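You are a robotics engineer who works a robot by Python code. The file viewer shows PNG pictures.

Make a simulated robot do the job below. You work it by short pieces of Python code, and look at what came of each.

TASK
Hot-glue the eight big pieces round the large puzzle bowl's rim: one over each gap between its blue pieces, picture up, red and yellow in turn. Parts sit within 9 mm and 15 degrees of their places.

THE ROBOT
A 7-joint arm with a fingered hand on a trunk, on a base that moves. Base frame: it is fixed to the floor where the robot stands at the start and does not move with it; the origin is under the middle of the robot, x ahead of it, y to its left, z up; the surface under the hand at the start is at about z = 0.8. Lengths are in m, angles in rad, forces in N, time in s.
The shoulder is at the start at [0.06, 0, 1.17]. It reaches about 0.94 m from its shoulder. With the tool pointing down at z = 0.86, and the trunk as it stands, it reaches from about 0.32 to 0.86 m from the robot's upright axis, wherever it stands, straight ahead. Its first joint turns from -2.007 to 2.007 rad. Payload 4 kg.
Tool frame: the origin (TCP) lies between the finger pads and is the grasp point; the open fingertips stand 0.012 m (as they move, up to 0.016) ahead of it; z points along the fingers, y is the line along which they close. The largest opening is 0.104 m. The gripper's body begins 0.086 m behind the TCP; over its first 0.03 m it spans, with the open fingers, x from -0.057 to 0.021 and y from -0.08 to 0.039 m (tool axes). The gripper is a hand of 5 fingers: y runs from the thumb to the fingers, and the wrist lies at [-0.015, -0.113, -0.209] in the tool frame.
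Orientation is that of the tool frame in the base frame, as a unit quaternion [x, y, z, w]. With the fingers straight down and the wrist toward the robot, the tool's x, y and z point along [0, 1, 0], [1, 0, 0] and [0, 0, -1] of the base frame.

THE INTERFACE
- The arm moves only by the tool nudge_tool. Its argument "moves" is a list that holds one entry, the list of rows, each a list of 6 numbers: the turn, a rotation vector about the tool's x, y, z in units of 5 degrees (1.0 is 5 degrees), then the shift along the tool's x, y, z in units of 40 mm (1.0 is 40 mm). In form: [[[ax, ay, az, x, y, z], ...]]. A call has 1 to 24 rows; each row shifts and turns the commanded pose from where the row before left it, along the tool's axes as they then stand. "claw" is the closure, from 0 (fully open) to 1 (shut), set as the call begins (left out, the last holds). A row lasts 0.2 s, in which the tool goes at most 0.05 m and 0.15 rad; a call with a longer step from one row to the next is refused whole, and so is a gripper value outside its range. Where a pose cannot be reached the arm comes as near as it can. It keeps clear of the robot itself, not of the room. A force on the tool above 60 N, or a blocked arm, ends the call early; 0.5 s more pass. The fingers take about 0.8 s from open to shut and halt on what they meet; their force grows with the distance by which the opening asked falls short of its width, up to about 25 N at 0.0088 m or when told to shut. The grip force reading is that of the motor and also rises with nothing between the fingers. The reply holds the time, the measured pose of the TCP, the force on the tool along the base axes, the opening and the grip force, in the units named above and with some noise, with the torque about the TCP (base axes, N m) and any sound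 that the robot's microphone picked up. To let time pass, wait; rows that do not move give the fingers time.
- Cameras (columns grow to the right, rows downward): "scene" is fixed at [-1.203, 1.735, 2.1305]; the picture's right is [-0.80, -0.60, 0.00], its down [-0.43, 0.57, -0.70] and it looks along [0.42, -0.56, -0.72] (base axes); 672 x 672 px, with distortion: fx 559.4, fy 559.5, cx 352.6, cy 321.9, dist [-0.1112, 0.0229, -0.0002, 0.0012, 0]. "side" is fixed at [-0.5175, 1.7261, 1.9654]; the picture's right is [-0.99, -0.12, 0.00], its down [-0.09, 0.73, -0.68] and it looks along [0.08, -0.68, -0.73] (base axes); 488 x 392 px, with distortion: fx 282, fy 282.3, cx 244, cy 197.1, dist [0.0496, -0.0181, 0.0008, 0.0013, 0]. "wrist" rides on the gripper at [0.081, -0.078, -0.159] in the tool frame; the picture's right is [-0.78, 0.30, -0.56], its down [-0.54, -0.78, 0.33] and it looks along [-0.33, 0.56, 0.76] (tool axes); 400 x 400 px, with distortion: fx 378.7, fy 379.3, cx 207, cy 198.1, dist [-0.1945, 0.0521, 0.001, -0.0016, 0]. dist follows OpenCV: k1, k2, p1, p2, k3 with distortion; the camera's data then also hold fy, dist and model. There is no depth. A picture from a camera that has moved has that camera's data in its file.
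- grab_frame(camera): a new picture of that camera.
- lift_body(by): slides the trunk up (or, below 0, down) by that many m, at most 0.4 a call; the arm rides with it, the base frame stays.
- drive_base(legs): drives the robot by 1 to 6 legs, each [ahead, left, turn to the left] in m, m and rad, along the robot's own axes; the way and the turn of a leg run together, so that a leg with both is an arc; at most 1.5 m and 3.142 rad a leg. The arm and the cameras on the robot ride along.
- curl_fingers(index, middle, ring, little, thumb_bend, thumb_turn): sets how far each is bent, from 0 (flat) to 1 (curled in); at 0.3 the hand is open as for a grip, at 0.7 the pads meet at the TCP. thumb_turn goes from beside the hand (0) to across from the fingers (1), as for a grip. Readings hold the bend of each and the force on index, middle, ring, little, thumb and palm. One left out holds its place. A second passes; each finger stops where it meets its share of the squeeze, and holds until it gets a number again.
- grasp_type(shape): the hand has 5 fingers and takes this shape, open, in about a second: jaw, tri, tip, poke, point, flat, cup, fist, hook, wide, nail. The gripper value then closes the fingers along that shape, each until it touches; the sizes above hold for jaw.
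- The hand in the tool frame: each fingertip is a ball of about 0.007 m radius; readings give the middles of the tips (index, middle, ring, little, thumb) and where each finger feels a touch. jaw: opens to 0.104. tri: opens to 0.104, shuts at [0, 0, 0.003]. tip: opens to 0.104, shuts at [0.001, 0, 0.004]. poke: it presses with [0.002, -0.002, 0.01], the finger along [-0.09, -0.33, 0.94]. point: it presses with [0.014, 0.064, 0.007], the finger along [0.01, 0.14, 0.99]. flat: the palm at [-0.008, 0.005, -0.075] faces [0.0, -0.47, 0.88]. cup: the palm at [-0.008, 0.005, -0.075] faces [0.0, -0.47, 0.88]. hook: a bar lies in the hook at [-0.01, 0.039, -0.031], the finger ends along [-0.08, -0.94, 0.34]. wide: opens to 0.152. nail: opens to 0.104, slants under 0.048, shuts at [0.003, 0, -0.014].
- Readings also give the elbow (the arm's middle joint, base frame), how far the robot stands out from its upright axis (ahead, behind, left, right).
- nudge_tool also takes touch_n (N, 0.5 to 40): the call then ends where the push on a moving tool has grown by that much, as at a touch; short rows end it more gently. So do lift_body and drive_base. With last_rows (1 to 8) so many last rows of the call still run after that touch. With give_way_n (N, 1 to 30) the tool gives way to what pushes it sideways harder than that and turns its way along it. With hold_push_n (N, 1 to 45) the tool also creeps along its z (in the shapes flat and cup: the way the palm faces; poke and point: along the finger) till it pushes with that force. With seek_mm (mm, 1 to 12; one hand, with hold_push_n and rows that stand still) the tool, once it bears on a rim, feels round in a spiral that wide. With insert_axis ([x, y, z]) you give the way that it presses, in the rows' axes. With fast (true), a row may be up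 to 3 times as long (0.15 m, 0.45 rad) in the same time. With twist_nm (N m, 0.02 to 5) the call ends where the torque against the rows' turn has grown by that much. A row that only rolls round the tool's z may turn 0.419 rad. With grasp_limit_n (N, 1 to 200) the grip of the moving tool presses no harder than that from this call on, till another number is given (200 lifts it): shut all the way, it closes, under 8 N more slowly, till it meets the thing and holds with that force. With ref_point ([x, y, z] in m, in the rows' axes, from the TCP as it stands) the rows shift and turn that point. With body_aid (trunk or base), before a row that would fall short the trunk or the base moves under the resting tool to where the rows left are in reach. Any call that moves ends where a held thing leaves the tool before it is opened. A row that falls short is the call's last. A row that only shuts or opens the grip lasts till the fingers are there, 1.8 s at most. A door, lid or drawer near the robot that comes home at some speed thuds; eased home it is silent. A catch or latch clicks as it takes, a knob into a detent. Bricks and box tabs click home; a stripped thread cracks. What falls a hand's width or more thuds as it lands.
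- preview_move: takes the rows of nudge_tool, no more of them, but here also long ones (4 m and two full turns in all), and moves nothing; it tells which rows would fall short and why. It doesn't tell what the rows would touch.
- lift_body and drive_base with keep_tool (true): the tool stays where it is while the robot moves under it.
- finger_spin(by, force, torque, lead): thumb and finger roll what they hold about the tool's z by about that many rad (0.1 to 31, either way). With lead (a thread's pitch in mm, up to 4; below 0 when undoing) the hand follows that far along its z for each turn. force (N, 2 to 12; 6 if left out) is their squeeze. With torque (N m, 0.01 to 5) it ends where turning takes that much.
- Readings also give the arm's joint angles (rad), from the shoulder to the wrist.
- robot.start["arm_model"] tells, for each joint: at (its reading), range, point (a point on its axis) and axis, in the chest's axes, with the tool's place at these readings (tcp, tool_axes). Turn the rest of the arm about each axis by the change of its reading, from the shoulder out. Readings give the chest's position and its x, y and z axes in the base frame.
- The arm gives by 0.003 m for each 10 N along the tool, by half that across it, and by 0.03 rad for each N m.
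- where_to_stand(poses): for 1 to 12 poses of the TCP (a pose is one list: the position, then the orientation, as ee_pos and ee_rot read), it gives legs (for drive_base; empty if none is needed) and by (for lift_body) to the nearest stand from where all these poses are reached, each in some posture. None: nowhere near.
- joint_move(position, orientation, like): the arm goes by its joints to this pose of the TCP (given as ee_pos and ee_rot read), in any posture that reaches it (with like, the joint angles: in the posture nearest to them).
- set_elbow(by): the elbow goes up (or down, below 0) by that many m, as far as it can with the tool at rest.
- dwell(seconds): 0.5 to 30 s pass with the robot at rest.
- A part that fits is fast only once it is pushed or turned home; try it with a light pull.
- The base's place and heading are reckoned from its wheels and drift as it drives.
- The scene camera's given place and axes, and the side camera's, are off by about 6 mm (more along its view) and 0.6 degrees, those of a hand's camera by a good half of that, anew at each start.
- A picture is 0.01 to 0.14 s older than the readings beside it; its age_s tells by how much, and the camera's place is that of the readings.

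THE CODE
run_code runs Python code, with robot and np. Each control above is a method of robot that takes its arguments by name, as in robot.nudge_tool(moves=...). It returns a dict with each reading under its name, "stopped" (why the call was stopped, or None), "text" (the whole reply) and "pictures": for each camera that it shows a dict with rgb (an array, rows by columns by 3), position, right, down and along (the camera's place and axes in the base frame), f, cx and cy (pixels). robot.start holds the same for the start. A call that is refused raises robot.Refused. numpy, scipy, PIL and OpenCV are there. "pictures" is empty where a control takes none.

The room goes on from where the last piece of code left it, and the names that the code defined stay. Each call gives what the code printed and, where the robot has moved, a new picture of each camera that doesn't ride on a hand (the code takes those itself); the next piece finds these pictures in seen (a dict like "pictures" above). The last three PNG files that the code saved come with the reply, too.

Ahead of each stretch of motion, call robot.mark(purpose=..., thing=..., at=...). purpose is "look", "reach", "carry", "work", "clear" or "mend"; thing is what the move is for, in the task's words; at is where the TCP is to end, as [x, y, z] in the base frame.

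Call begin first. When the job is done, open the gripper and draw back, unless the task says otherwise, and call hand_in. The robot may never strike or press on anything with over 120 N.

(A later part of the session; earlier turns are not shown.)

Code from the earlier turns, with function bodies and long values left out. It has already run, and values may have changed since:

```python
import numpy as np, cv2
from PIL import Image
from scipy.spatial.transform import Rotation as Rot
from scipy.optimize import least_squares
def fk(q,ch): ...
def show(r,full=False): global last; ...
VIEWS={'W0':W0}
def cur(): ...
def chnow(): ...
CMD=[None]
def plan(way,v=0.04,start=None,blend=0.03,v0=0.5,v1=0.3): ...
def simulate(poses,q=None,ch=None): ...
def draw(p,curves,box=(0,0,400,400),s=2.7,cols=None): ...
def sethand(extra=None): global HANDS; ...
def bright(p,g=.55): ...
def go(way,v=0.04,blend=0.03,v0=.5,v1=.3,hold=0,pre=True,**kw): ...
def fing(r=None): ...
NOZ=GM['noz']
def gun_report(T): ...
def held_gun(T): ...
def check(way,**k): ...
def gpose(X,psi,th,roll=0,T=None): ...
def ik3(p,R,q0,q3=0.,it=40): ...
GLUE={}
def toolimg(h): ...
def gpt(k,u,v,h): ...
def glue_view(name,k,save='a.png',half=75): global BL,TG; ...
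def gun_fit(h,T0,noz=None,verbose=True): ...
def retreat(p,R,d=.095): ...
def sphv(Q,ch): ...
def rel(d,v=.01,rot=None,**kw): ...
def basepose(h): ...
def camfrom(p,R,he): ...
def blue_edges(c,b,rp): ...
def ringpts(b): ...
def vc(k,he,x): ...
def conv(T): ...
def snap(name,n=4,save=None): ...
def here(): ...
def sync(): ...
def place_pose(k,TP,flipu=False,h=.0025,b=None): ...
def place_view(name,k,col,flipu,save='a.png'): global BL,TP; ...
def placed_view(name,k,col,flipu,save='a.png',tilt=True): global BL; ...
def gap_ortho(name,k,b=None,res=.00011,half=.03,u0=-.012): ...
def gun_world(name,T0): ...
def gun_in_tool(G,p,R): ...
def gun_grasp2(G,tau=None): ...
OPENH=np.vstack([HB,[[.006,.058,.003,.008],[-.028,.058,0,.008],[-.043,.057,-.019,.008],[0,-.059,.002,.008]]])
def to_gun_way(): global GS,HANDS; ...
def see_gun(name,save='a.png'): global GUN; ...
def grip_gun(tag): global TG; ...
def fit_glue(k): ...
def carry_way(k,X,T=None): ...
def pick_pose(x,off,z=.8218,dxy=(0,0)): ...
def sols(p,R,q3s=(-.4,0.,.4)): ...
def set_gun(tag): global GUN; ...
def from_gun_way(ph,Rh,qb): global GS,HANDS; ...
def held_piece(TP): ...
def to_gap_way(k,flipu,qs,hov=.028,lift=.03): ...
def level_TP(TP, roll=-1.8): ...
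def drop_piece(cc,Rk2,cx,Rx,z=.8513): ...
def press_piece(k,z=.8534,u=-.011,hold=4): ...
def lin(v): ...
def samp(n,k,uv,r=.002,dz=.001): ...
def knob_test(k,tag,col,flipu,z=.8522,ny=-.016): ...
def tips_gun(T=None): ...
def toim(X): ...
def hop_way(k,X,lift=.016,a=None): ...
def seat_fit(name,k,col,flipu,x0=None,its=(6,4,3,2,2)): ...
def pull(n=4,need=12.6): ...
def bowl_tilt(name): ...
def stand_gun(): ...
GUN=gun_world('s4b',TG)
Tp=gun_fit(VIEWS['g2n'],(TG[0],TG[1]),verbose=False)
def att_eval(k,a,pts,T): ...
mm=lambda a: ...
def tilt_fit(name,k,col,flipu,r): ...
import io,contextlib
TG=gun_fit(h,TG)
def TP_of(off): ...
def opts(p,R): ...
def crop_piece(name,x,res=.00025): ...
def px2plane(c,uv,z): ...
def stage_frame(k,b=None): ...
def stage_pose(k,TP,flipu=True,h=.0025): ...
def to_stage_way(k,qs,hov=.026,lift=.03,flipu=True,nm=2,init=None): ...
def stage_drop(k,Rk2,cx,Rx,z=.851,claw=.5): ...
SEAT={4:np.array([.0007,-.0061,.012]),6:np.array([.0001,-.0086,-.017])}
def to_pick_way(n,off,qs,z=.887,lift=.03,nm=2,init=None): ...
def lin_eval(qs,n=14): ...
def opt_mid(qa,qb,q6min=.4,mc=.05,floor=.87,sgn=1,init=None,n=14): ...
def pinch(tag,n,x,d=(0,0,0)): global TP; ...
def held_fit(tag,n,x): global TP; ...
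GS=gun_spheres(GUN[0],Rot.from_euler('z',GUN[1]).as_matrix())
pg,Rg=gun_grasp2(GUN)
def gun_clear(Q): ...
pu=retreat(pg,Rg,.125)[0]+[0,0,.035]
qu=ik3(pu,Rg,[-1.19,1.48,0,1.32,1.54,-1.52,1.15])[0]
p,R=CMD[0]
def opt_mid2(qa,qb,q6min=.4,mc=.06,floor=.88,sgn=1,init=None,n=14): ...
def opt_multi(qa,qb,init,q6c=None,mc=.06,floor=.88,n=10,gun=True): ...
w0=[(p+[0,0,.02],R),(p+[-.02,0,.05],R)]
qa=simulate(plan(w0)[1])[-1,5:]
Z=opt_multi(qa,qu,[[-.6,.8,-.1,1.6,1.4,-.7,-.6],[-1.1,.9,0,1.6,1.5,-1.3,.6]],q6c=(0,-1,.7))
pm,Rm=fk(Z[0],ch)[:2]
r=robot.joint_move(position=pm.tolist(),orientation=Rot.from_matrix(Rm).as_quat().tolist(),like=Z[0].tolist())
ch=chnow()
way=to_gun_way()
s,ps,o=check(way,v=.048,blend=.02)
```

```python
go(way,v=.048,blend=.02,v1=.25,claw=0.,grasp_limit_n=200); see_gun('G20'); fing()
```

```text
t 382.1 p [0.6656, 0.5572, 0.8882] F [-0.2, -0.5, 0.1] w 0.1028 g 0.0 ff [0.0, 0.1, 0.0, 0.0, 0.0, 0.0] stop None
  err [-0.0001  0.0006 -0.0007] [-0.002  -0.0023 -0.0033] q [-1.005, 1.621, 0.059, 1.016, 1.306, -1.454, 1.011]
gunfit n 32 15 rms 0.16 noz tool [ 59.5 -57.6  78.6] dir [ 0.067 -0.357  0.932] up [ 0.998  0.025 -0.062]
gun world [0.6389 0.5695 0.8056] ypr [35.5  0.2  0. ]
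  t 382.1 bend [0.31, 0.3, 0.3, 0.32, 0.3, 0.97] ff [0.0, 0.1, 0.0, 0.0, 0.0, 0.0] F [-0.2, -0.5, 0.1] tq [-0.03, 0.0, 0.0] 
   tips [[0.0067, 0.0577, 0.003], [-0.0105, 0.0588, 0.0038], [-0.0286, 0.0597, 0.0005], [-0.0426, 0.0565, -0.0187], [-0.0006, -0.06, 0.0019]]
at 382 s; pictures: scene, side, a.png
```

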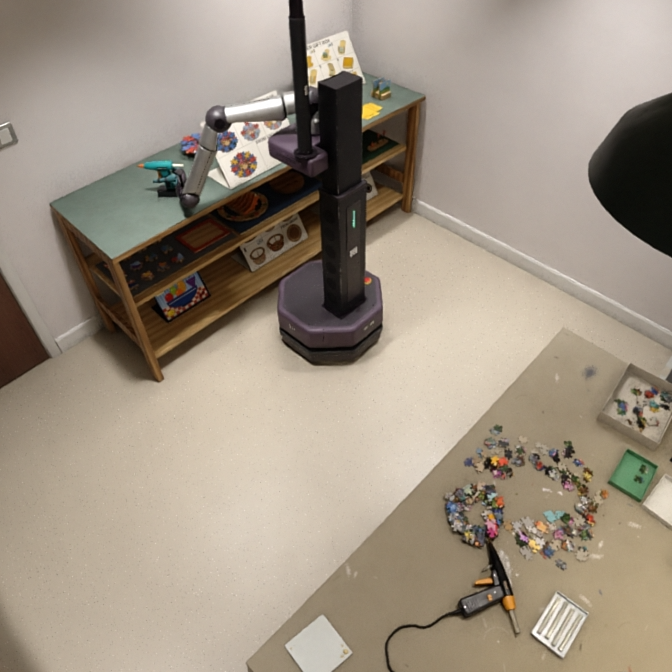

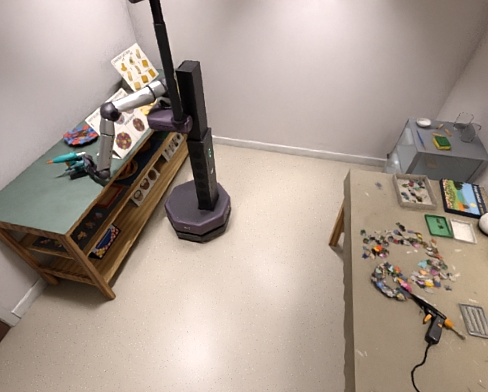

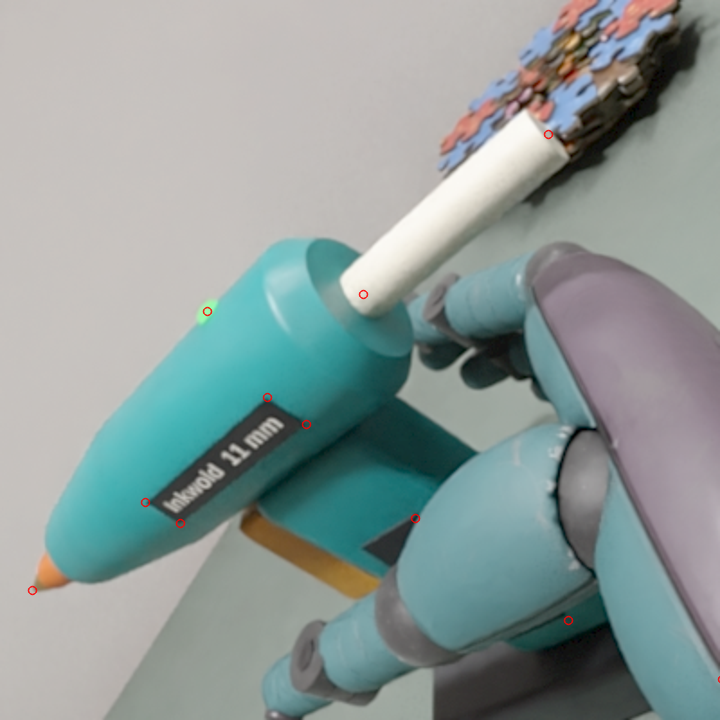

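```python
for n in ['G3','G4','G5','G6','G7','G8','G9','G10','N1','N2','N3','N5','N7','N9','N11','S1','G11','G12','g2a','g2b','g2c','g2d','g2e','g2f','g2g','g2h','g2i','G13','G14','g2j','g2k','g2l','g2m','g2n']:
    h=VIEWS[n]; rd=h.get('rd')
    best=None
    for T0 in (Tp,gun_in_tool(GUN,*cur())):
        with contextlib.redirect_stdout(io.StringIO()) as f:
            try: T=gun_fit(h,T0); rms=float(f.getvalue().split('rms')[-1][:5]); nn=int(f.getvalue().split(' n ')[-1].split()[0])
            except Exception as e: continue
        if nn>25 and (best is None or rms<best[0]): best=(rms,T)
    if best is None: print(n,'-'); continue
    o,R=best[1]; ht=(o+R@[-.0115,0,.1])*1e3; hb=(o+R@[-.0145,0,.04])*1e3
    tips=(np.array(rd['fingertips'])-o)@R*1e3
    print('%-4s'%n,rd['clock'],'tau %.1f rol %.1f'%(np.degrees(np.arctan2(R[1,0],R[2,0])),np.degrees(np.arcsin(R[0,1]))),ht.round(0),hb.round(0),rd['bend'][:5],np.round(rd['finger forces']).astype(int).tolist(),tips[:3].round(0).astype(int).tolist())
```

```text
G3 -
G4   25.4 tau 0.4 rol -0.0 [ 17.  -5. -32.] [-43.  -5. -30.] [0.31, 0.3, 0.3, 0.31, 0.34] [0, 0, 0, 0, 0, 0] [[22, -64, 87], [22, -63, 69], [17, -65, 53]]
G5   27.4 tau -0.0 rol -0.0 [ 16.  -5. -32.] [-44.  -5. -30.] [0.31, 0.3, 0.3, 0.31, 0.34] [0, 0, 0, 0, 0, 0] [[22, -64, 88], [21, -63, 70], [16, -65, 53]]
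G6   29.9 tau -0.1 rol -0.6 [ 16.  -4. -57.] [-44.  -4. -56.] [0.31, 0.3, 0.3, 0.31, 0.34] [0, 0, 0, 0, 0, 0] [[47, -63, 86], [47, -62, 68], [42, -64, 51]]
G7   33.8 tau -8.5 rol 2.9 [ 16.  -8. -62.] [-44. -11. -61.] [0.68, 0.68, 0.87, 0.79, 0.34] [0, 0, 0, 2, 1, 0] [[50, -29, 87], [50, -28, 70], [15, 11, 58]]
G8   34.8 tau -8.6 rol 2.8 [ 16.  -8. -62.] [-44. -11. -61.] [0.68, 0.68, 0.87, 0.79, 0.34] [0, 0, 0, 2, 1, 0] [[50, -29, 87], [49, -28, 70], [15, 12, 58]]
G9   36.1 tau -16.8 rol -1.6 [ 14.  -9. -67.] [-46.  -7. -66.] [0.68, 0.68, 0.91, 0.8, 0.34] [0, 0, 7, 2, 1, 6] [[50, -39, 87], [50, -36, 70], [11, 9, 61]]
G10  38.5 tau -22.7 rol -0.4 [ 14.  -9. -68.] [-46.  -9. -68.] [0.76, 0.74, 0.93, 0.87, 0.36] [0, 0, 8, 9, 1, 10] [[44, -27, 88], [44, -32, 73], [12, 6, 62]]
N1   43.4 tau -21.8 rol 2.1 [ 15. -11. -70.] [-45. -13. -71.] [0.76, 0.74, 0.93, 0.87, 0.36] [0, 0, 9, 8, 1, 8] [[45, -28, 88], [45, -34, 73], [12, 3, 61]]
N2   44.6 tau -22.0 rol 2.1 [ 15. -11. -69.] [-45. -13. -70.] [0.76, 0.74, 0.93, 0.87, 0.36] [0, 0, 9, 8, 1, 9] [[45, -28, 88], [45, -34, 73], [12, 3, 61]]
N3   45.6 tau -21.2 rol 2.1 [ 15. -11. -70.] [-45. -13. -71.] [0.81, 0.74, 0.93, 0.88, 0.36] [0, 0, 9, 8, 0, 9] [[39, -15, 87], [46, -34, 73], [13, 3, 61]]
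N5   47.3 tau -22.5 rol 1.9 [ 14. -11. -70.] [-46. -12. -71.] [0.85, 0.74, 0.93, 0.88, 0.37] [6, 0, 16, 7, 1, 15] [[31, -11, 87], [45, -35, 73], [10, 2, 60]]
N7   49.2 tau -22.5 rol 2.1 [ 15. -10. -70.] [-45. -12. -71.] [0.85, 0.86, 0.93, 0.88, 0.34] [4, 5, 17, 6, 4, 19] [[30, -12, 87], [29, -9, 73], [11, 2, 60]]
N9   51.5 tau -23.4 rol 1.9 [ 15. -10. -71.] [-45. -12. -71.] [0.86, 0.87, 0.91, 0.88, 0.35] [6, 6, 14, 1, 4, 20] [[28, -11, 87], [27, -8, 72], [11, -6, 61]]
N11  53.8 tau -25.8 rol 3.5 [ 15. -10. -71.] [-45. -14. -71.] [0.82, 0.8, 0.92, 0.9, 0.34] [0, 0, 15, 18, 8, 23] [[35, -21, 88], [37, -24, 72], [11, -5, 59]]
S1   58.1 tau -26.7 rol 1.7 [ 15.  -9. -69.] [-45. -11. -69.] [0.82, 0.8, 0.92, 0.9, 0.38] [0, 0, 14, 16, 4, 24] [[36, -20, 87], [37, -22, 72], [10, -2, 59]]
G11  99.8 tau -17.9 rol -0.0 [ 21. -12. -30.] [-39. -13. -28.] [0.3, 0.3, 0.3, 0.31, 0.34] [0, 0, 0, 0, 0, 0] [[-4, -77, 85], [-4, -78, 67], [-9, -78, 51]]
G12  106.1 tau -22.5 rol 0.6 [ 18.  -9. -68.] [-42.  -9. -68.] [0.79, 0.78, 0.92, 0.88, 0.33] [0, 0, 11, 12, 4, 13] [[41, -20, 84], [38, -24, 69], [11, 3, 57]]
g2a  110.2 tau -22.9 rol 3.7 [ 18.  -9. -69.] [-42. -13. -71.] [0.79, 0.78, 0.92, 0.89, 0.33] [0, 0, 11, 11, 2, 13] [[42, -22, 86], [39, -27, 71], [10, -1, 58]]
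g2b  112.9 tau -24.8 rol 3.4 [ 18. -10. -71.] [-42. -13. -72.] [0.86, 0.87, 0.91, 0.88, 0.33] [5, 6, 19, 0, 6, 20] [[30, -12, 84], [30, -9, 71], [10, -6, 57]]
g2c  114.7 tau -24.8 rol 3.7 [ 18.  -9. -71.] [-42. -14. -72.] [0.87, 0.87, 0.91, 0.88, 0.35] [7, 6, 14, 0, 4, 21] [[26, -12, 84], [28, -9, 71], [11, -6, 56]]
g2d  117.3 tau -26.1 rol 3.9 [ 18.  -9. -71.] [-42. -14. -71.] [0.82, 0.8, 0.92, 0.9, 0.37] [0, 0, 16, 15, 3, 21] [[37, -20, 85], [39, -25, 70], [10, -5, 57]]
g2e  119.0 tau -25.5 rol 3.6 [ 18.  -9. -71.] [-42. -14. -71.] [0.86, 0.86, 0.91, 0.88, 0.35] [4, 4, 15, 0, 4, 16] [[31, -14, 83], [31, -10, 69], [10, -7, 56]]
g2f  119.9 tau -25.2 rol 3.7 [ 18.  -9. -72.] [-42. -14. -71.] [0.86, 0.87, 0.91, 0.87, 0.36] [4, 6, 16, 0, 2, 18] [[29, -13, 82], [28, -11, 68], [10, -7, 55]]
g2g  121.6 tau -25.6 rol 3.5 [ 18.  -9. -72.] [-41. -14. -71.] [0.86, 0.87, 0.91, 0.87, 0.36] [5, 7, 14, 0, 2, 18] [[28, -14, 82], [27, -11, 68], [10, -7, 54]]
g2h  122.5 tau -29.6 rol 1.5 [ 19.  -9. -72.] [-41. -13. -68.] [0.87, 0.89, 0.9, 0.86, 0.36] [4, 3, 0, 10, 5, 6] [[25, -15, 80], [21, -10, 66], [11, -9, 53]]
g2i  123.4 tau -29.0 rol 3.2 [ 20.  -8. -71.] [-40. -13. -70.] [0.83, 0.82, 0.92, 0.88, 0.38] [0, 0, 12, 12, 2, 14] [[33, -21, 81], [33, -21, 67], [10, -5, 54]]
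G13  174.4 tau -14.0 rol -0.5 [ 12. -13. -33.] [-48. -12. -32.] [0.3, 0.3, 0.3, 0.31, 0.34] [0, 0, 0, 0, 0, 0] [[6, -77, 92], [5, -79, 75], [0, -77, 58]]
G14  180.6 tau -21.8 rol -0.4 [ 12. -10. -69.] [-48.  -9. -68.] [0.79, 0.78, 0.92, 0.89, 0.35] [0, 0, 10, 12, 4, 13] [[41, -20, 88], [39, -24, 75], [11, 4, 64]]
g2j  184.9 tau -22.3 rol 2.1 [ 13. -10. -70.] [-47. -12. -71.] [0.79, 0.78, 0.92, 0.89, 0.35] [0, 0, 11, 11, 2, 13] [[42, -22, 89], [39, -26, 76], [11, 1, 63]]
g2k  187.2 tau -24.8 rol 1.9 [ 13. -10. -70.] [-47. -12. -70.] [0.86, 0.86, 0.91, 0.88, 0.34] [3, 6, 14, 1, 7, 16] [[30, -12, 90], [28, -9, 75], [11, -5, 62]]
g2l  188.8 tau -24.4 rol 1.8 [ 13. -10. -71.] [-47. -12. -70.] [0.87, 0.87, 0.91, 0.87, 0.34] [6, 5, 14, 0, 6, 19] [[28, -11, 90], [28, -9, 75], [10, -5, 61]]
g2m  189.5 tau -24.4 rol 2.5 [ 13. -10. -71.] [-47. -13. -71.] [0.87, 0.87, 0.92, 0.87, 0.34] [6, 6, 14, 0, 7, 19] [[28, -12, 90], [28, -10, 75], [10, -6, 61]]
g2n  190.3 tau -24.1 rol 2.1 [ 13. -10. -71.] [-47. -13. -71.] [0.87, 0.87, 0.91, 0.87, 0.34] [7, 6, 14, 0, 6, 20] [[26, -11, 89], [27, -9, 75], [12, -5, 61]]
at 382 s; pictures: none, as the robot has not moved
```

```python
grip_gun('G21'); tips_gun()
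Image.fromarray(draw(bright(toolimg(VIEWS['G21']),.7),[],(100,150,400,400),3)).save('a.png')
```

```text
t 383.6 p [0.6947, 0.5702, 0.8891] F [-0.1, -0.7, -0.9] w 0.1028 g 0.1 ff [0.0, 0.0, 0.1, 0.0, 0.3, 0.7] stop None
  err [-0.0011 -0.0005 -0.0003] [-0.0034 -0.0025  0.0021] q [-0.983, 1.67, 0.058, 0.866, 1.299, -1.412, 0.915]
   ['touch: [-, -, -, -, [0.0102, -0.019, -0.0717]]']
t 385.1 p [0.6947, 0.5703, 0.8889] F [-0.5, -1.1, 0.3] w 0.0518 g 0.8 ff [0.2, 0.1, 0.0, 0.1, 0.2, 0.9] stop None
  t 385.1 bend [0.7, 0.74, 0.73, 0.72, 0.33, 0.98] ff [0.2, 0.1, 0.0, 0.1, 0.2, 0.9] F [-0.71, -0.34, 0.06] tq [0.02, -0.02, 0.02] 
   tips [[0.0055, 0.0066, 0.0043], [-0.0112, 0.0028, -0.0069], [-0.0261, 0.0018, -0.007], [-0.0388, 0.0029, -0.0133], [-0.0006, -0.06, 0.0019]]
t 386.6 p [0.695, 0.5703, 0.8889] F [0.3, -0.5, -0.3] w 0.0364 g 1.7 ff [0.1, 0.0, 0.1, 2.3, 0.8, 0.7] stop None
  t 386.6 bend [0.79, 0.78, 0.9, 0.82, 0.33, 0.98] ff [0.1, 0.0, 0.1, 2.3, 0.8, 0.7] F [-0.15, -0.64, 0.17] tq [-0.06, -0.08, 0.08] 
   tips [[0.0051, -0.0096, -0.0108], [-0.01, -0.0074, -0.0121], [-0.0229, -0.0233, -0.042], [-0.0331, -0.0156, -0.0285], [-0.0001, -0.0613, 0.0009]] 
   touch: [-, -, -, [-0.038, -0.002, -0.039], [0.0104, -0.0192, -0.0731]]
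t 387.7 p [0.6951, 0.5704, 0.8889] F [0.6, 0.3, -0.7] w 0.0351 g 4.0 ff [0.0, 0.1, 4.2, 0.3, 0.4, 3.2] stop None
  t 387.7 bend [0.79, 0.78, 0.92, 0.81, 0.36, 0.98] ff [0.0, 0.1, 4.2, 0.3, 0.4, 3.2] F [0.51, -0.21, 0.06] tq [0.02, -0.09, -0.02] 
   tips [[0.0056, -0.0111, -0.0124], [-0.01, -0.0074, -0.0121], [-0.0229, -0.0219, -0.0459], [-0.0346, -0.0132, -0.0285], [0.0018, -0.0592, 0.0009]] 
   touch: [-, -, [-0.0224, -0.0199, -0.0507], -, -]
t 388.8 p [0.6952, 0.5701, 0.889] F [0.7, -0.6, -1.2] w 0.0352 g 19.2 ff [0.0, 0.0, 10.3, 12.6, 1.6, 13.1] stop None
  t 388.8 bend [0.79, 0.78, 0.92, 0.89, 0.36, 0.98] ff [0.0, 0.0, 10.3, 12.6, 1.6, 13.1] F [0.81, -0.15, 0.11] tq [-0.07, -0.22, 0.02] 
   tips [[0.0056, -0.0111, -0.0124], [-0.01, -0.0074, -0.0121], [-0.0232, -0.022, -0.0485], [-0.0314, -0.0213, -0.0443], [0.0018, -0.0592, 0.0009]] 
   touch: [-, -, [-0.025, -0.0206, -0.0497], [-0.0402, -0.0048, -0.0433], [0.0098, -0.0209, -0.0728]]
gunfit n 32 15 rms 0.14 noz tool [ 55.3 -60.5  41.6] dir [ 0.062 -0.418  0.906] up [ 0.998  0.025 -0.057]
tool: noz [ 55.3 -60.5  41.6] handle top/bot [ 12.3  -9.4 -69. ] [-47.8  -9.6 -68.3] trig [  2.5 -24.7 -35.7]
world: o [0.6356 0.5692 0.8049] ypr [39.4  0.1 -0.2] noz [0.7227 0.6414 0.94  ]
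tau -24.8 pitch 3.6 tips in gun [[40.1, -22.2, 90.1], [37.9, -25.6, 74.6], [10.2, 2.9, 63.1], [13.2, 0.5, 54.7], [72.1, 15.9, 84.3]]
at 389 s; pictures: scene, side, a.png
```

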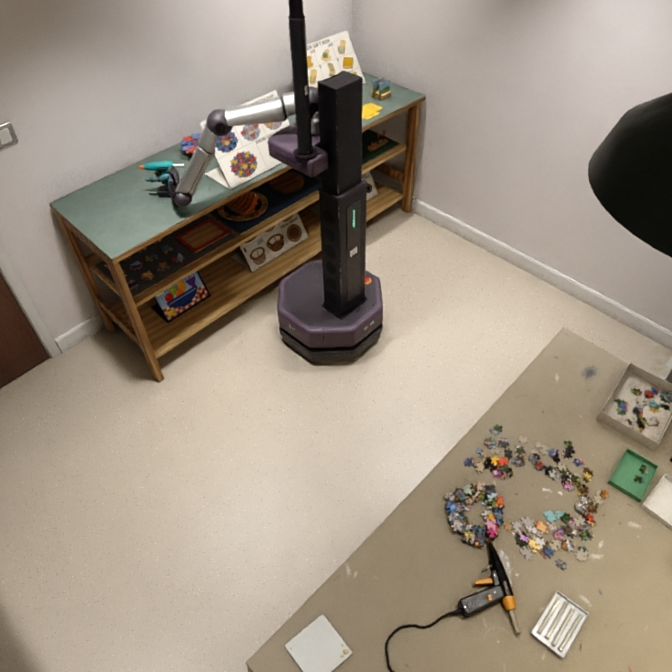

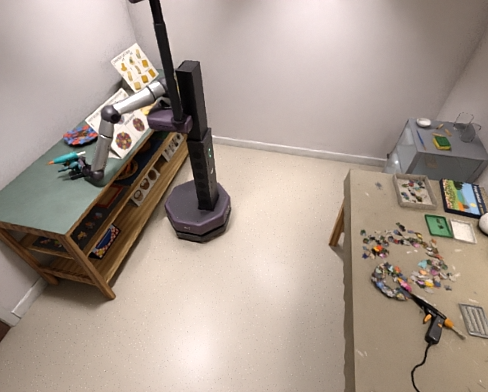

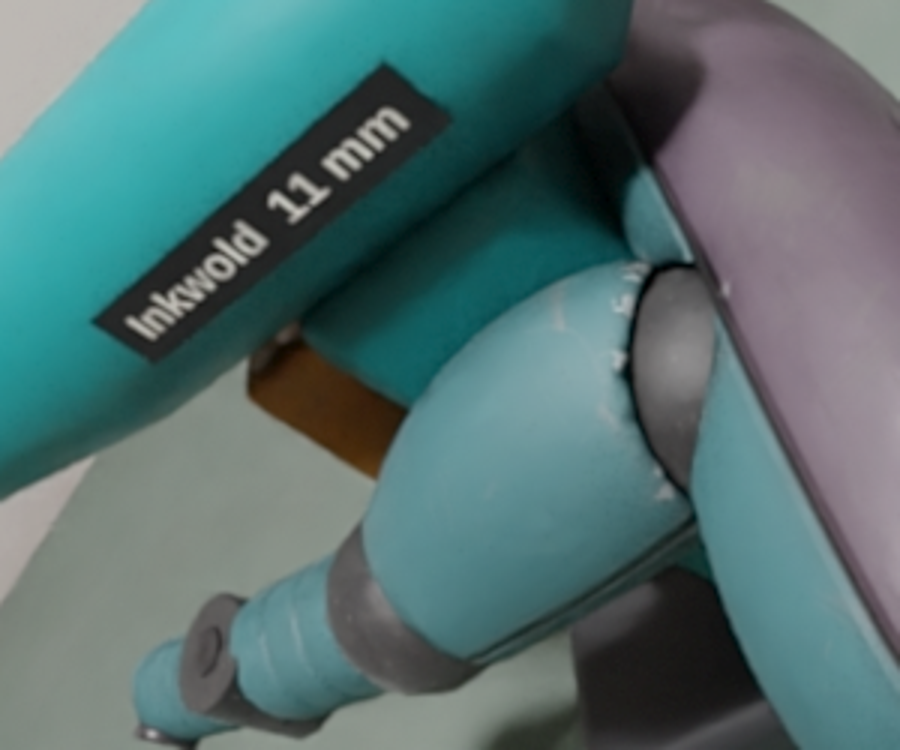

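```python
def gun_now(tag):
    global TG
    h=snap(tag); TG=gun_fit(h,TG); gun_report(TG); tips_gun()
    Image.fromarray(draw(bright(toolimg(h),.7),[],(100,150,400,400),3)).save('a.png')
robot.mark(purpose='reach',thing='glue gun',at=cur()[0].round(3).tolist())
show(robot.curl_fingers(thumb_bend=.7)); fing(); gun_now('G22')
```

```text
t 389.7 p [0.6951, 0.5703, 0.889] F [1.2, -0.5, 1.3] w 0.0252 g 21.2 ff [0.0, 0.0, 10.9, 14.3, 2.4, 15.3] stop None
  t 389.7 bend [0.79, 0.78, 0.92, 0.89, 0.44, 1.0] ff [0.0, 0.0, 10.9, 14.3, 2.4, 15.3] F [0.85, -0.56, 0.07] tq [-0.11, -0.22, 0.01] 
   tips [[0.0056, -0.0111, -0.0124], [-0.01, -0.0074, -0.0121], [-0.0232, -0.022, -0.0485], [-0.0325, -0.0208, -0.0448], [0.0021, -0.0481, 0.0034]] 
   touch: [-, -, [-0.0242, -0.0202, -0.0501], [-0.0397, -0.0037, -0.0443], [0.0086, -0.0208, -0.0719]]
gunfit n 32 15 rms 0.20 noz tool [ 55.4 -60.9  41.2] dir [ 0.063 -0.422  0.905] up [ 0.998  0.028 -0.057]
tool: noz [ 55.4 -60.9  41.2] handle top/bot [ 12.3  -9.4 -69.2] [-47.8  -9.9 -68.6] trig [  2.6 -25.  -36. ]
world: o [0.6352 0.5697 0.8049] ypr [39.6  0.1 -0.1] noz [0.7221 0.6419 0.9401]
tau -25.0 pitch 3.6 tips in gun [[40.2, -22.5, 90.1], [37.9, -26.0, 74.6], [10.3, 2.6, 63.1], [12.6, -0.1, 53.6], [69.9, 4.3, 84.7]]
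at 390 s; pictures: scene, side, a.png
```

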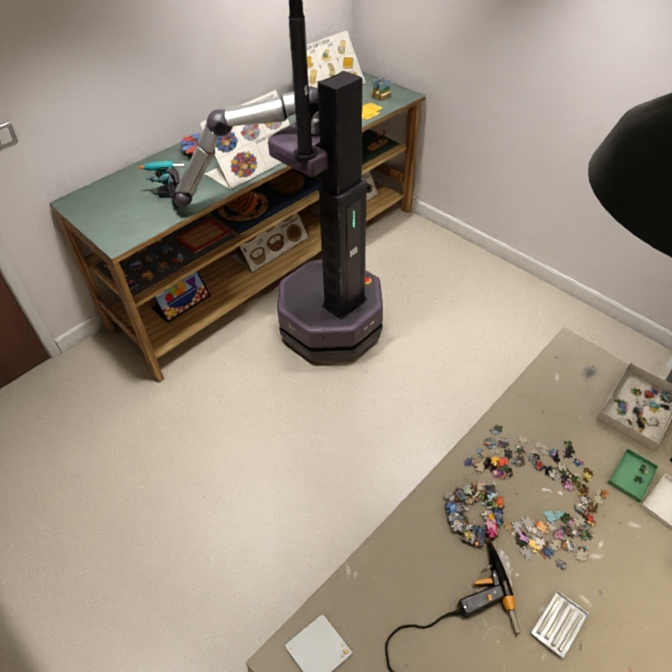

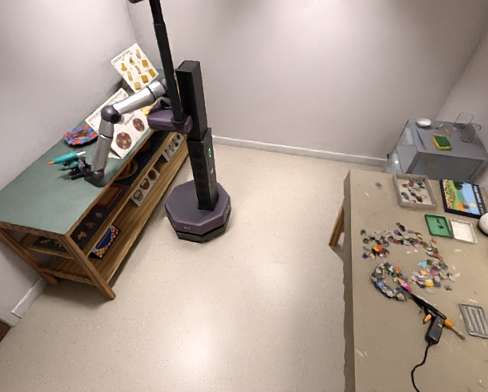

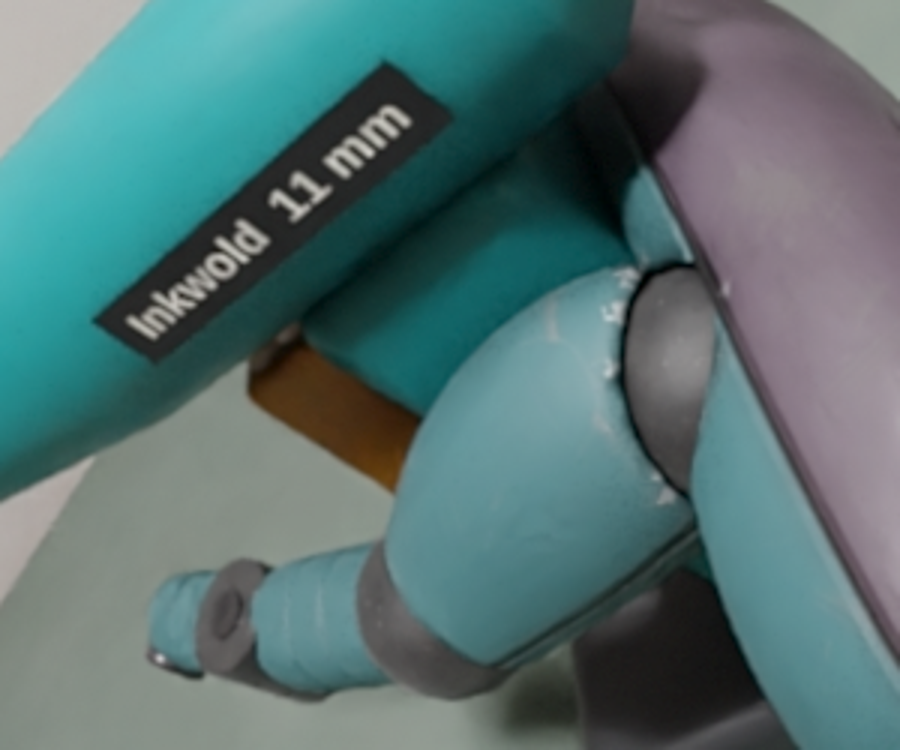

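```python
robot.mark(purpose='mend',thing='grip on the glue gun',at=cur()[0].round(3).tolist())
show(robot.curl_fingers(ring=.82,little=.78,thumb_bend=.32)); fing(); see_gun('G23')
TAU=np.radians(-14); HREL=np.array([-.003,-.0082,-.0662])
sync(); pg,Rg=gun_grasp2(GUN); check([(pg,Rg)],v=.014)
go([(pg,Rg)],v=.014,v0=.7,v1=.35)
for i in range(3):
    show(robot.curl_fingers(ring=1,little=1)); fing(); ff=last['finger forces']
    if ff[2]>5 and ff[3]>5: break
gun_now('G24')
```

```text
t 391.2 p [0.6947, 0.5704, 0.8889] F [-1.1, -0.2, -0.5] w 0.0246 g 1.2 ff [0.0, 0.0, 0.1, 0.6, 0.9, 0.7] stop None
  t 391.2 bend [0.79, 0.78, 0.83, 0.8, 0.45, 0.93] ff [0.0, 0.0, 0.1, 0.6, 0.9, 0.7] F [-0.76, -0.34, 0.09] tq [-0.01, -0.08, 0.02] 
   tips [[0.0056, -0.0111, -0.0124], [-0.01, -0.0074, -0.0121], [-0.023, -0.0198, -0.0263], [-0.0346, -0.0131, -0.0252], [0.0121, -0.0466, 0.0041]] 
   touch: [-, -, -, [-0.0482, 0.0112, -0.0738], [0.0107, -0.0204, -0.073]]
gunfit n 32 15 rms 0.15 noz tool [ 55.9 -59.1  44. ] dir [ 0.066 -0.41   0.91 ] up [ 0.998  0.031 -0.059]
gun world [0.6381 0.5702 0.8055] ypr [38.9  0.2  0.2]
6 rows; ikerr 0.0002 clear card/wall/table/bowl [0.1523 0.2582 0.033  0.1881] q [-0.99  1.61  0.    1.02  1.16 -1.31  1.06] maxdq [0.   0.01 0.01 0.04 0.03 0.02 0.03] q2max 1.66
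t 393.1 p [0.6906, 0.583, 0.8899] F [-1.3, 0.7, -0.2] w 0.0291 g 0.9 ff [0.0, 0.0, 0.0, 0.0, 0.7, 0.7] stop None
  err [-0.001   0.0004  0.0008] [-0.0047  0.0016 -0.0002] q [-1.002, 1.606, -0.021, 1.035, 1.182, -1.297, 1.061]
   ['touch: [-, -, -, -, [0.0097, -0.0178, -0.0779]]']
t 394.4 p [0.6906, 0.583, 0.8903] F [1.1, -1.9, 0.6] w 0.0231 g 8.1 ff [0.1, 0.1, 0.0, 8.4, 4.4, 4.3] stop None
  t 394.4 bend [0.79, 0.78, 0.91, 0.86, 0.34, 0.92] ff [0.1, 0.1, 0.0, 8.4, 4.4, 4.3] F [0.6, -0.41, 0.29] tq [-0.01, -0.29, 0.02] 
   tips [[0.0056, -0.0111, -0.0124], [-0.01, -0.0074, -0.0121], [-0.023, -0.0234, -0.045], [-0.0317, -0.0215, -0.0364], [0.0128, -0.0444, 0.0047]] 
   touch: [-, -, -, [-0.0407, -0.0026, -0.0439], [0.0108, -0.0191, -0.0759]]
t 395.3 p [0.6906, 0.5833, 0.8901] F [-0.8, -0.2, -0.2] w 0.0398 g 11.4 ff [0.0, 0.1, 10.2, 2.2, 1.7, 8.9] stop None
  t 395.3 bend [0.79, 0.78, 0.92, 0.86, 0.37, 0.94] ff [0.0, 0.1, 10.2, 2.2, 1.7, 8.9] F [0.4, -0.27, 0.59] tq [0.04, -0.11, -0.02] 
   tips [[0.0056, -0.0111, -0.0124], [-0.01, -0.0074, -0.0121], [-0.0235, -0.0208, -0.0467], [-0.0335, -0.019, -0.0399], [0.0194, -0.0633, -0.0015]] 
   touch: [-, -, [-0.0256, -0.0192, -0.0481], [-0.0398, -0.0018, -0.0423], [0.0104, -0.0201, -0.0759]]
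t 396.2 p [0.6909, 0.5831, 0.89] F [0.0, 0.2, -0.5] w 0.0329 g 14.1 ff [0.0, 0.0, 12.1, 3.3, 1.5, 11.8] stop None
  t 396.2 bend [0.79, 0.78, 0.92, 0.87, 0.42, 0.84] ff [0.0, 0.0, 12.1, 3.3, 1.5, 11.8] F [0.44, -0.35, -0.06] tq [-0.02, -0.21, 0.01] 
   tips [[0.0056, -0.0111, -0.0124], [-0.01, -0.0074, -0.0121], [-0.0232, -0.0209, -0.0477], [-0.0334, -0.0189, -0.0407], [0.026, -0.0515, 0.0014]] 
   touch: [-, -, [-0.0252, -0.0195, -0.0479], [-0.0403, -0.0016, -0.0441], [0.0129, -0.0194, -0.0768]]
gunfit n 32 15 rms 0.15 noz tool [ 54.7 -51.8  45.7] dir [ 0.059 -0.344  0.937] up [ 0.998  0.014 -0.058]
tool: noz [ 54.7 -51.8  45.7] handle top/bot [ 12.1  -9.5 -68.7] [-48.   -9.4 -68.1] trig [  2.2 -22.1 -34.3]
world: o [0.633  0.5711 0.8062] ypr [45.1  0.3 -0. ] noz [0.7132 0.6515 0.9409]
tau -20.2 pitch 3.4 tips in gun [[41.4, -17.9, 90.2], [39.5, -21.4, 74.7], [10.0, 3.7, 63.4], [15.3, -0.6, 52.8], [69.5, 15.1, 109.2]]
at 396 s; pictures: scene, side, a.png
```

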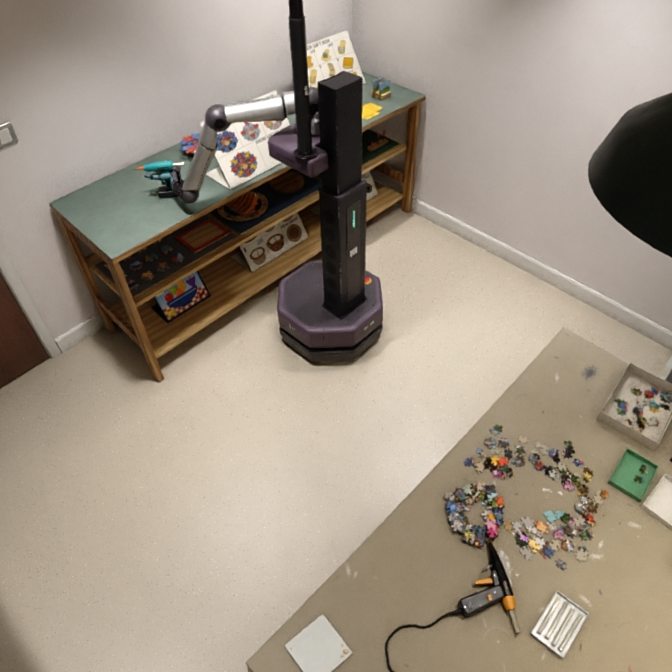

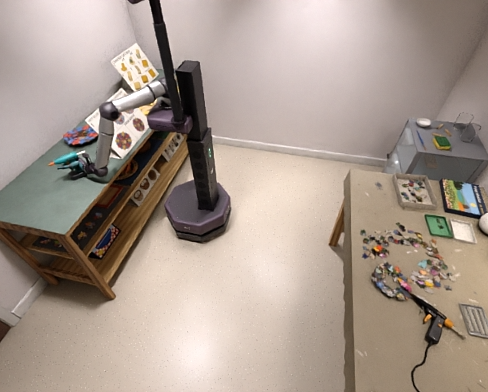

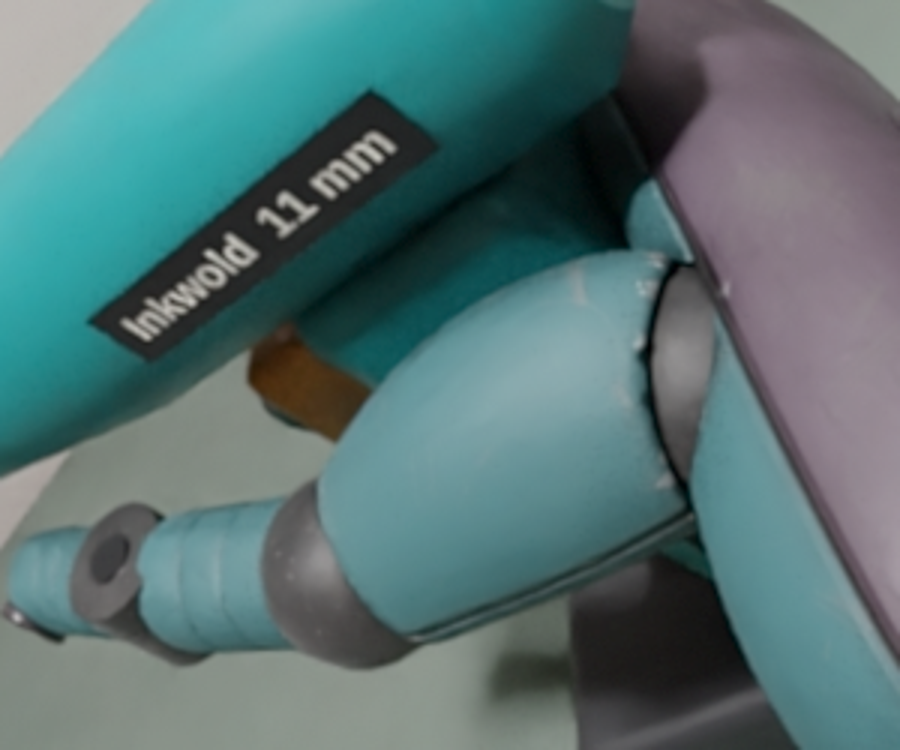

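```python
show(robot.curl_fingers(thumb_turn=.66,thumb_bend=.36)); fing(); gun_now('G25')
Image.fromarray(draw(bright(toolimg(VIEWS['G25']),.7),[],(0,0,400,400),2.2)).save('a.png')
```

```text
t 397.7 p [0.6909, 0.583, 0.8904] F [0.3, -0.2, 0.4] w 0.0477 g 18.1 ff [0.0, 0.0, 12.5, 3.5, 6.8, 14.3] stop None
  t 397.7 bend [0.79, 0.78, 0.92, 0.87, 0.33, 0.66] ff [0.0, 0.0, 12.5, 3.5, 6.8, 14.3] F [0.21, -0.8, 0.01] tq [0.03, -0.2, 0.0] 
   tips [[0.0056, -0.0111, -0.0124], [-0.01, -0.0074, -0.0121], [-0.0232, -0.0209, -0.0477], [-0.0334, -0.0189, -0.0407], [0.0511, -0.0519, -0.0058]] 
   touch: [-, -, [-0.0245, -0.0189, -0.0487], [-0.039, -0.002, -0.0446], [0.0179, -0.0186, -0.0765]]
gunfit n 32 10 rms 0.15 noz tool [ 54.9 -50.9  46. ] dir [ 0.061 -0.348  0.935] up [ 0.998  0.031 -0.054]
tool: noz [ 54.9 -50.9  46. ] handle top/bot [ 12.   -8.7 -68.3] [-48.   -9.5 -67.9] trig [  2.3 -21.6 -34. ]
world: o [0.6327 0.5716 0.8065] ypr [45.3  0.3  0.8] noz [0.7138 0.6509 0.9413]
tau -20.4 pitch 3.5 tips in gun [[41.3, -17.4, 90.5], [39.3, -21.1, 75.0], [9.9, 3.9, 63.3], [15.1, -0.6, 52.8], [64.4, 19.0, 134.3]]
at 398 s; pictures: scene, side, a.png
```

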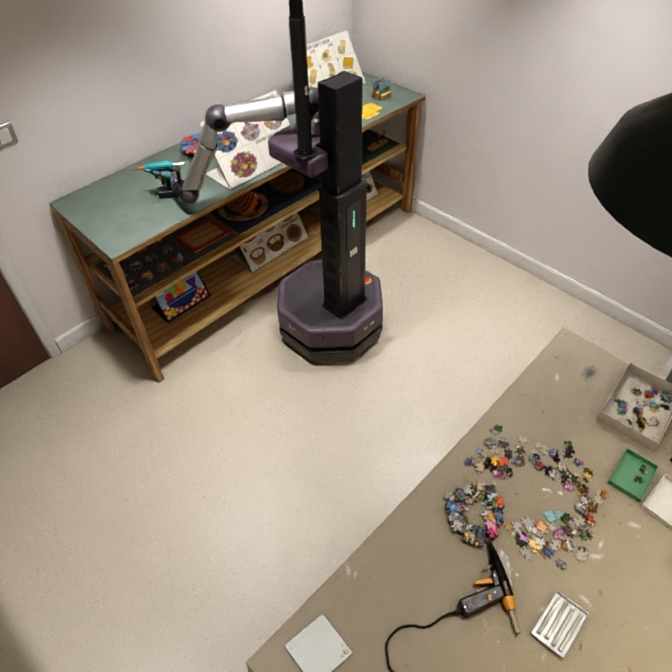

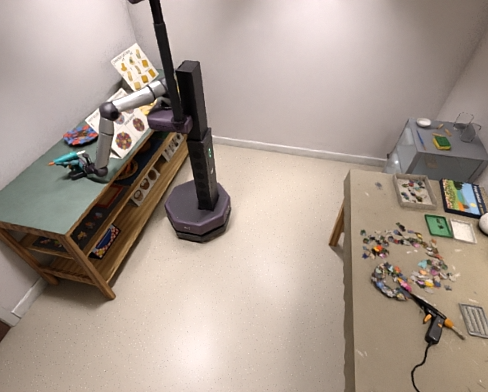

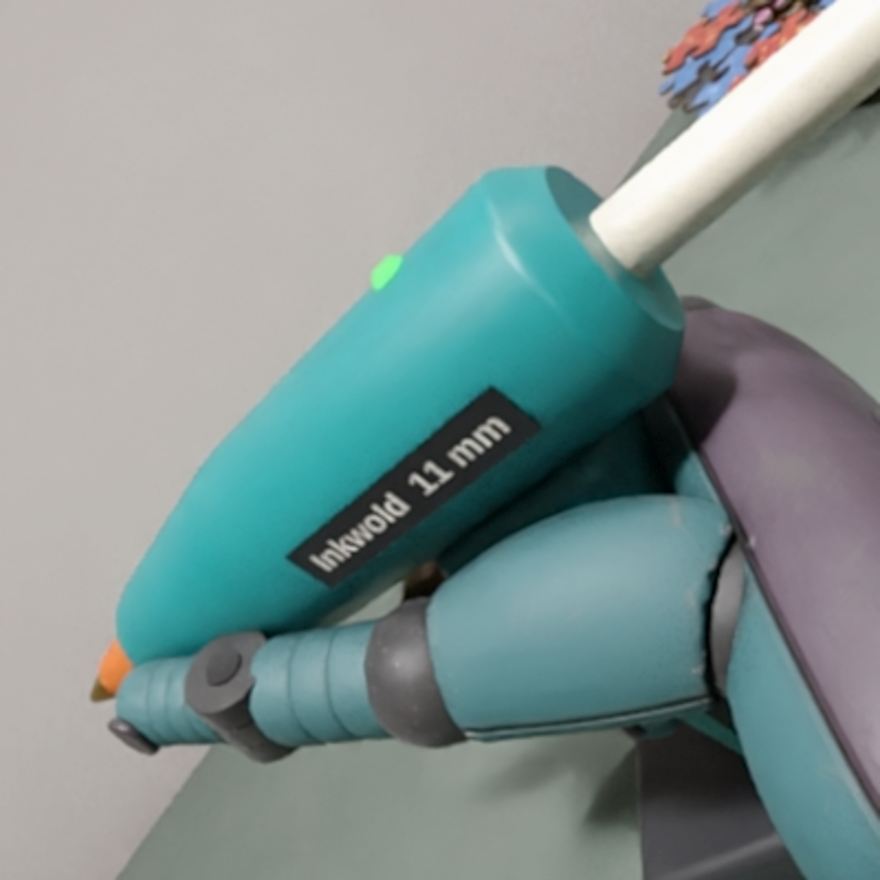

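```python
def gun_now(tag):
    global TG
    h=snap(tag); TG=gun_fit(h,TG); gun_report(TG); tips_gun()
    Image.fromarray(draw(bright(toolimg(h),.7),[TG[0]+TG[1]@NOZ],(0,0,400,400),2.2)).save('a.png')
show(robot.curl_fingers(thumb_turn=.66,thumb_bend=.46)); fing(); gun_now('G26')
```

```text
t 398.6 p [0.6924, 0.5826, 0.8904] F [0.8, 0.4, 1.2] w 0.0322 g 14.9 ff [0.0, 0.0, 14.1, 1.8, 2.7, 11.5] stop None
  t 398.6 bend [0.79, 0.78, 0.91, 0.87, 0.55, 0.82] ff [0.0, 0.0, 14.1, 1.8, 2.7, 11.5] F [0.2, 0.25, 0.65] tq [0.1, -0.19, 0.01] 
   tips [[0.0056, -0.0111, -0.0124], [-0.01, -0.0074, -0.0121], [-0.0223, -0.0199, -0.0459], [-0.0328, -0.019, -0.04], [0.0411, -0.0405, -0.0045]] 
   touch: [-, -, [-0.0243, -0.0193, -0.0476], [-0.0402, -0.0017, -0.0435], [0.0433, -0.0346, -0.004]]
gunfit n 32 12 rms 0.17 noz tool [ 55.1 -37.5  51.4] dir [ 0.058 -0.254  0.965] up [ 0.997  0.068 -0.042]
tool: noz [ 55.1 -37.5  51.4] handle top/bot [ 12.6  -8.3 -67.1] [-47.4 -11.6 -67.5] trig [  2.7 -18.3 -31.9]
world: o [0.6333 0.5738 0.8073] ypr [39.6  0.4  3.3] noz [0.726  0.6404 0.9415]
tau -14.8 pitch 3.3 tips in gun [[41.6, -11.8, 90.5], [40.1, -16.3, 75.2], [9.9, 3.8, 63.5], [14.8, 0.8, 52.9], [58.8, 16.5, 123.6]]
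at 399 s; pictures: scene, side, a.png
```

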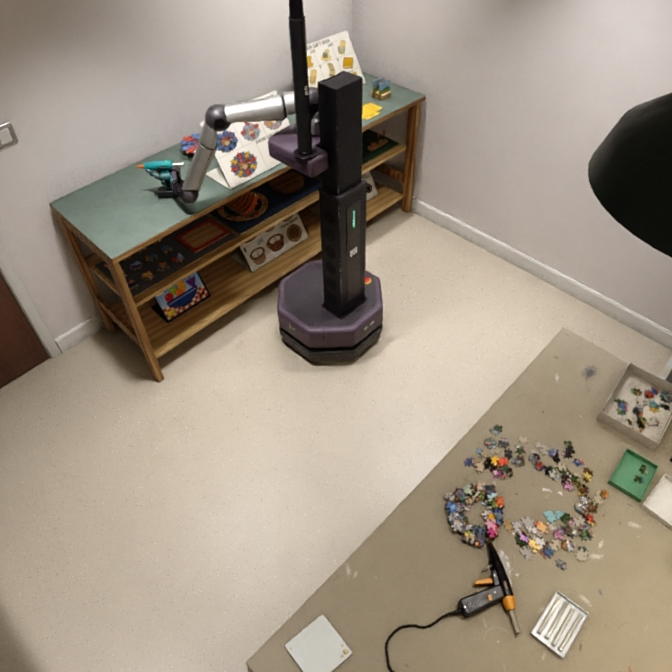

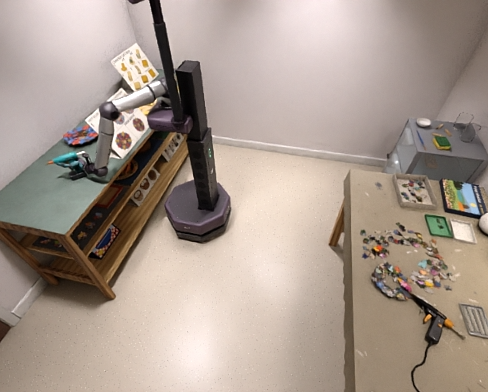

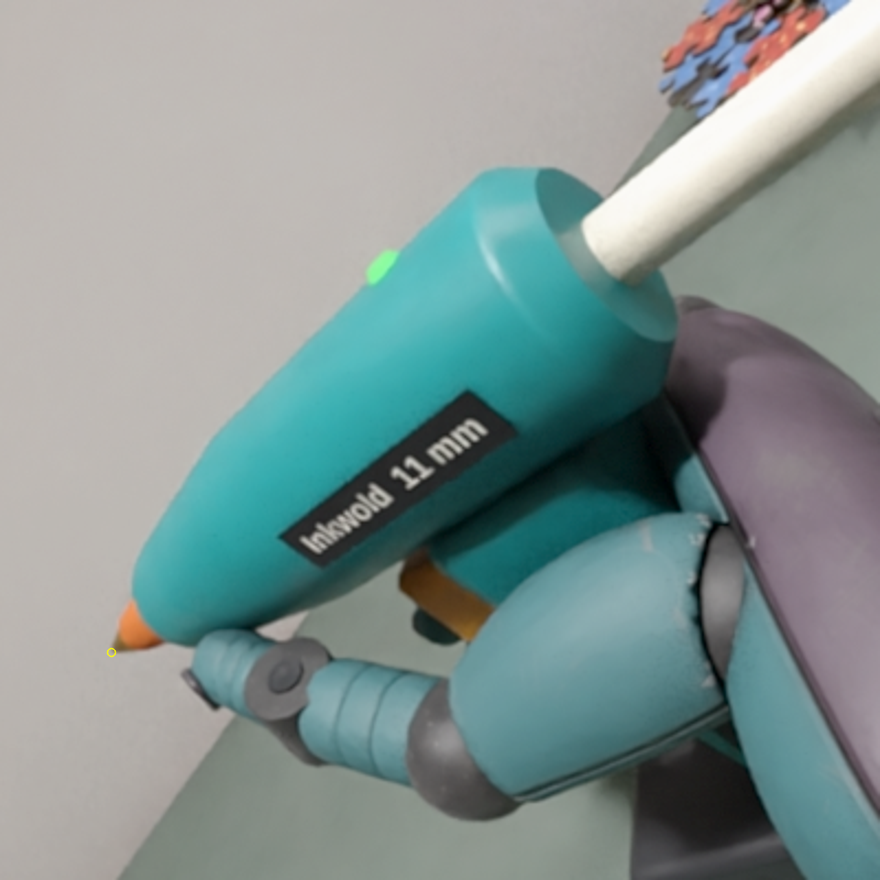

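```python
TN=TG; sethand(held_gun(TG)); ch=chnow(); GLUE_OLD=dict(GLUE)
def kpts(k,s): return [(-.018,s*.0195,.0065),(.012,s*.0195,.0065),(0,-s*.0235,.0025),(0,-s*.011,.0025),(-.006,0,.004)]
def tilt_of(a): return np.degrees(np.arccos(-(Rot.from_euler('ZYX',np.radians([a[0],a[1],0])).as_matrix()@Rot.from_euler('z',np.radians(a[2])).as_matrix())[2,0]))
def best_att(k,s,T,a0):
    pts=kpts(k,s)[:3]
    def f(a):
        o=att_eval(k,a,pts,T)
        return np.r_[o[:,0]*300,np.clip(.04-o[:,1],0,None)*200,np.clip(.025-o[:,2],0,None)*200,np.clip(.55-o[:,3],0,None)*5,np.clip(o[:,4]+.6,0,None)*3,(a[1]-90)*.08,a[2]*.08,(a[0]-15)*.01]
    a=least_squares(f,a0,diff_step=1e-2,max_nfev=25).x; o=att_eval(k,a,kpts(k,s),T)
    print(k,s,a.round(1),'tilt %.1f'%tilt_of(a),'err %.4f card %.3f wall %.3f q4 %.2f q6 %.2f'%(o[:,0].max(),o[:,1].min(),o[:,2].min(),o[:,3].min(),o[:,4].max())); return a
for k,s in [(4,1),(6,1),(0,-1),(1,1),(3,1),(5,1),(7,1)]: GLUE[k]=best_att(k,s,TG,GLUE_OLD[k]+[0,.5,-2])
```

```text
4 1 [-9.2 94.2  2.6] tilt 4.9 err 0.0000 card 0.039 wall 0.131 q4 1.02 q6 -1.38
6 1 [15. 90. -0.] tilt 0.0 err 0.0000 card 0.047 wall 0.080 q4 0.91 q6 -1.06
0 -1 [27.3 89.5 -0.1] tilt 0.5 err 0.0000 card 0.053 wall 0.029 q4 0.55 q6 -1.03
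1 1 [20.2 89.9  0. ] tilt 0.1 err 0.0001 card 0.044 wall 0.066 q4 0.55 q6 -1.21
3 1 [-5.3 97.6  1.1] tilt 7.7 err 0.0001 card 0.039 wall 0.131 q4 0.75 q6 -1.50
5 1 [ 1.2 93.2  1.9] tilt 3.7 err 0.0000 card 0.040 wall 0.107 q4 0.98 q6 -1.25
7 1 [21.2 89.8 -0. ] tilt 0.2 err 0.0000 card 0.060 wall 0.032 q4 0.55 q6 -1.04
at 399 s; pictures: none, as the robot has not moved
```

```python
sync(); X=gpt(4,-.017,.023,.018); way=carry_way(4,X); way[1]=gpose([.745,.645,.995],38,12,0); s,ps,o=check(way,blend=.04,v=.045)
assert o[:,1].min()>.03 and o[:,0].max()<.001
robot.mark(purpose='carry',thing='glue gun to the gap',at=way[-1][0].round(3).tolist())
go(way,blend=.04,v=.045,v0=.3,v1=.2); sync(); fing()
uvh=glue_view('g4a',4); gun_report(TG); tips_gun()
r=seat_fit('g4a',4,'r',True,SEAT[4])
```

```text
19 rows; ikerr 0.0001 clear card/wall/table/bowl [0.0477 0.1273 0.0298 0.0148] q [-0.21  1.23  0.18  1.03  2.2  -1.45 -0.92] maxdq [0.06 0.11 0.04 0.13 0.14 0.12 0.23] q2max 1.52
t 403.4 p [0.6866, 0.1586, 0.9203] F [0.5, 0.3, -4.1] w 0.0452 g 14.3 ff [0.0, 0.0, 14.7, 1.4, 2.5, 10.5] stop None
  err [-0.0009  0.0002 -0.0002] [-0.0057 -0.0016  0.0017] q [-0.208, 1.229, 0.194, 1.047, 2.178, -1.452, -0.906]
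   ['touch: [-, -, [-0.0255, -0.0192, -0.0481], [-0.0401, -0.0021, -0.0437], [0.0554, -0.0317, -0.0135]]']
  t 403.4 bend [0.79, 0.78, 0.91, 0.88, 0.4, 0.62] ff [0.0, 0.0, 14.7, 1.4, 2.5, 10.5] F [0.5, 0.3, -4.1] tq [-0.12, -0.14, 0.02] 
   tips [[0.0056, -0.0111, -0.0124], [-0.01, -0.0074, -0.0121], [-0.0224, -0.0214, -0.0461], [-0.0335, -0.0191, -0.043], [0.059, -0.0383, -0.0134]] 
   touch: [-, -, [-0.0255, -0.0192, -0.0481], [-0.0401, -0.0021, -0.0437], [0.0554, -0.0317, -0.0135]]
gunfit n 29 10 rms 0.31 noz tool [ 51.6 -36.3  53.4] dir [ 0.033 -0.252  0.967] up [ 0.995  0.102 -0.008]
bowl local d(mm) [-0.6  0.6 -0.3] dphi -0.25 n 95 med 0.30
nozzle in gap frame (u,v,h) mm [-13.   24.7  16.8]
tool: noz [ 51.6 -36.3  53.4] handle top/bot [ 12.3  -8.6 -66.6] [-47.5 -14.  -69. ] trig [  1.5 -18.9 -31.6]
world: o [0.6103 0.1992 0.9797] ypr [150.3  84.2 161.8] noz [0.7324 0.1783 0.8544]
tau -14.6 pitch 1.9 tips in gun [[41.3, -12.0, 92.7], [40.1, -17.1, 77.5], [10.4, 3.8, 64.0], [12.4, -0.3, 53.2], [48.9, 19.6, 143.0]]
piece r [0.7144 0.2067 0.8399] ypr [9.3 0.  0. ] n [97] med 0.56
seat (u,v) mm [ 0.4 -6.5] yaw -0.1
at 403 s; pictures: scene, side, a.png, b.png
```

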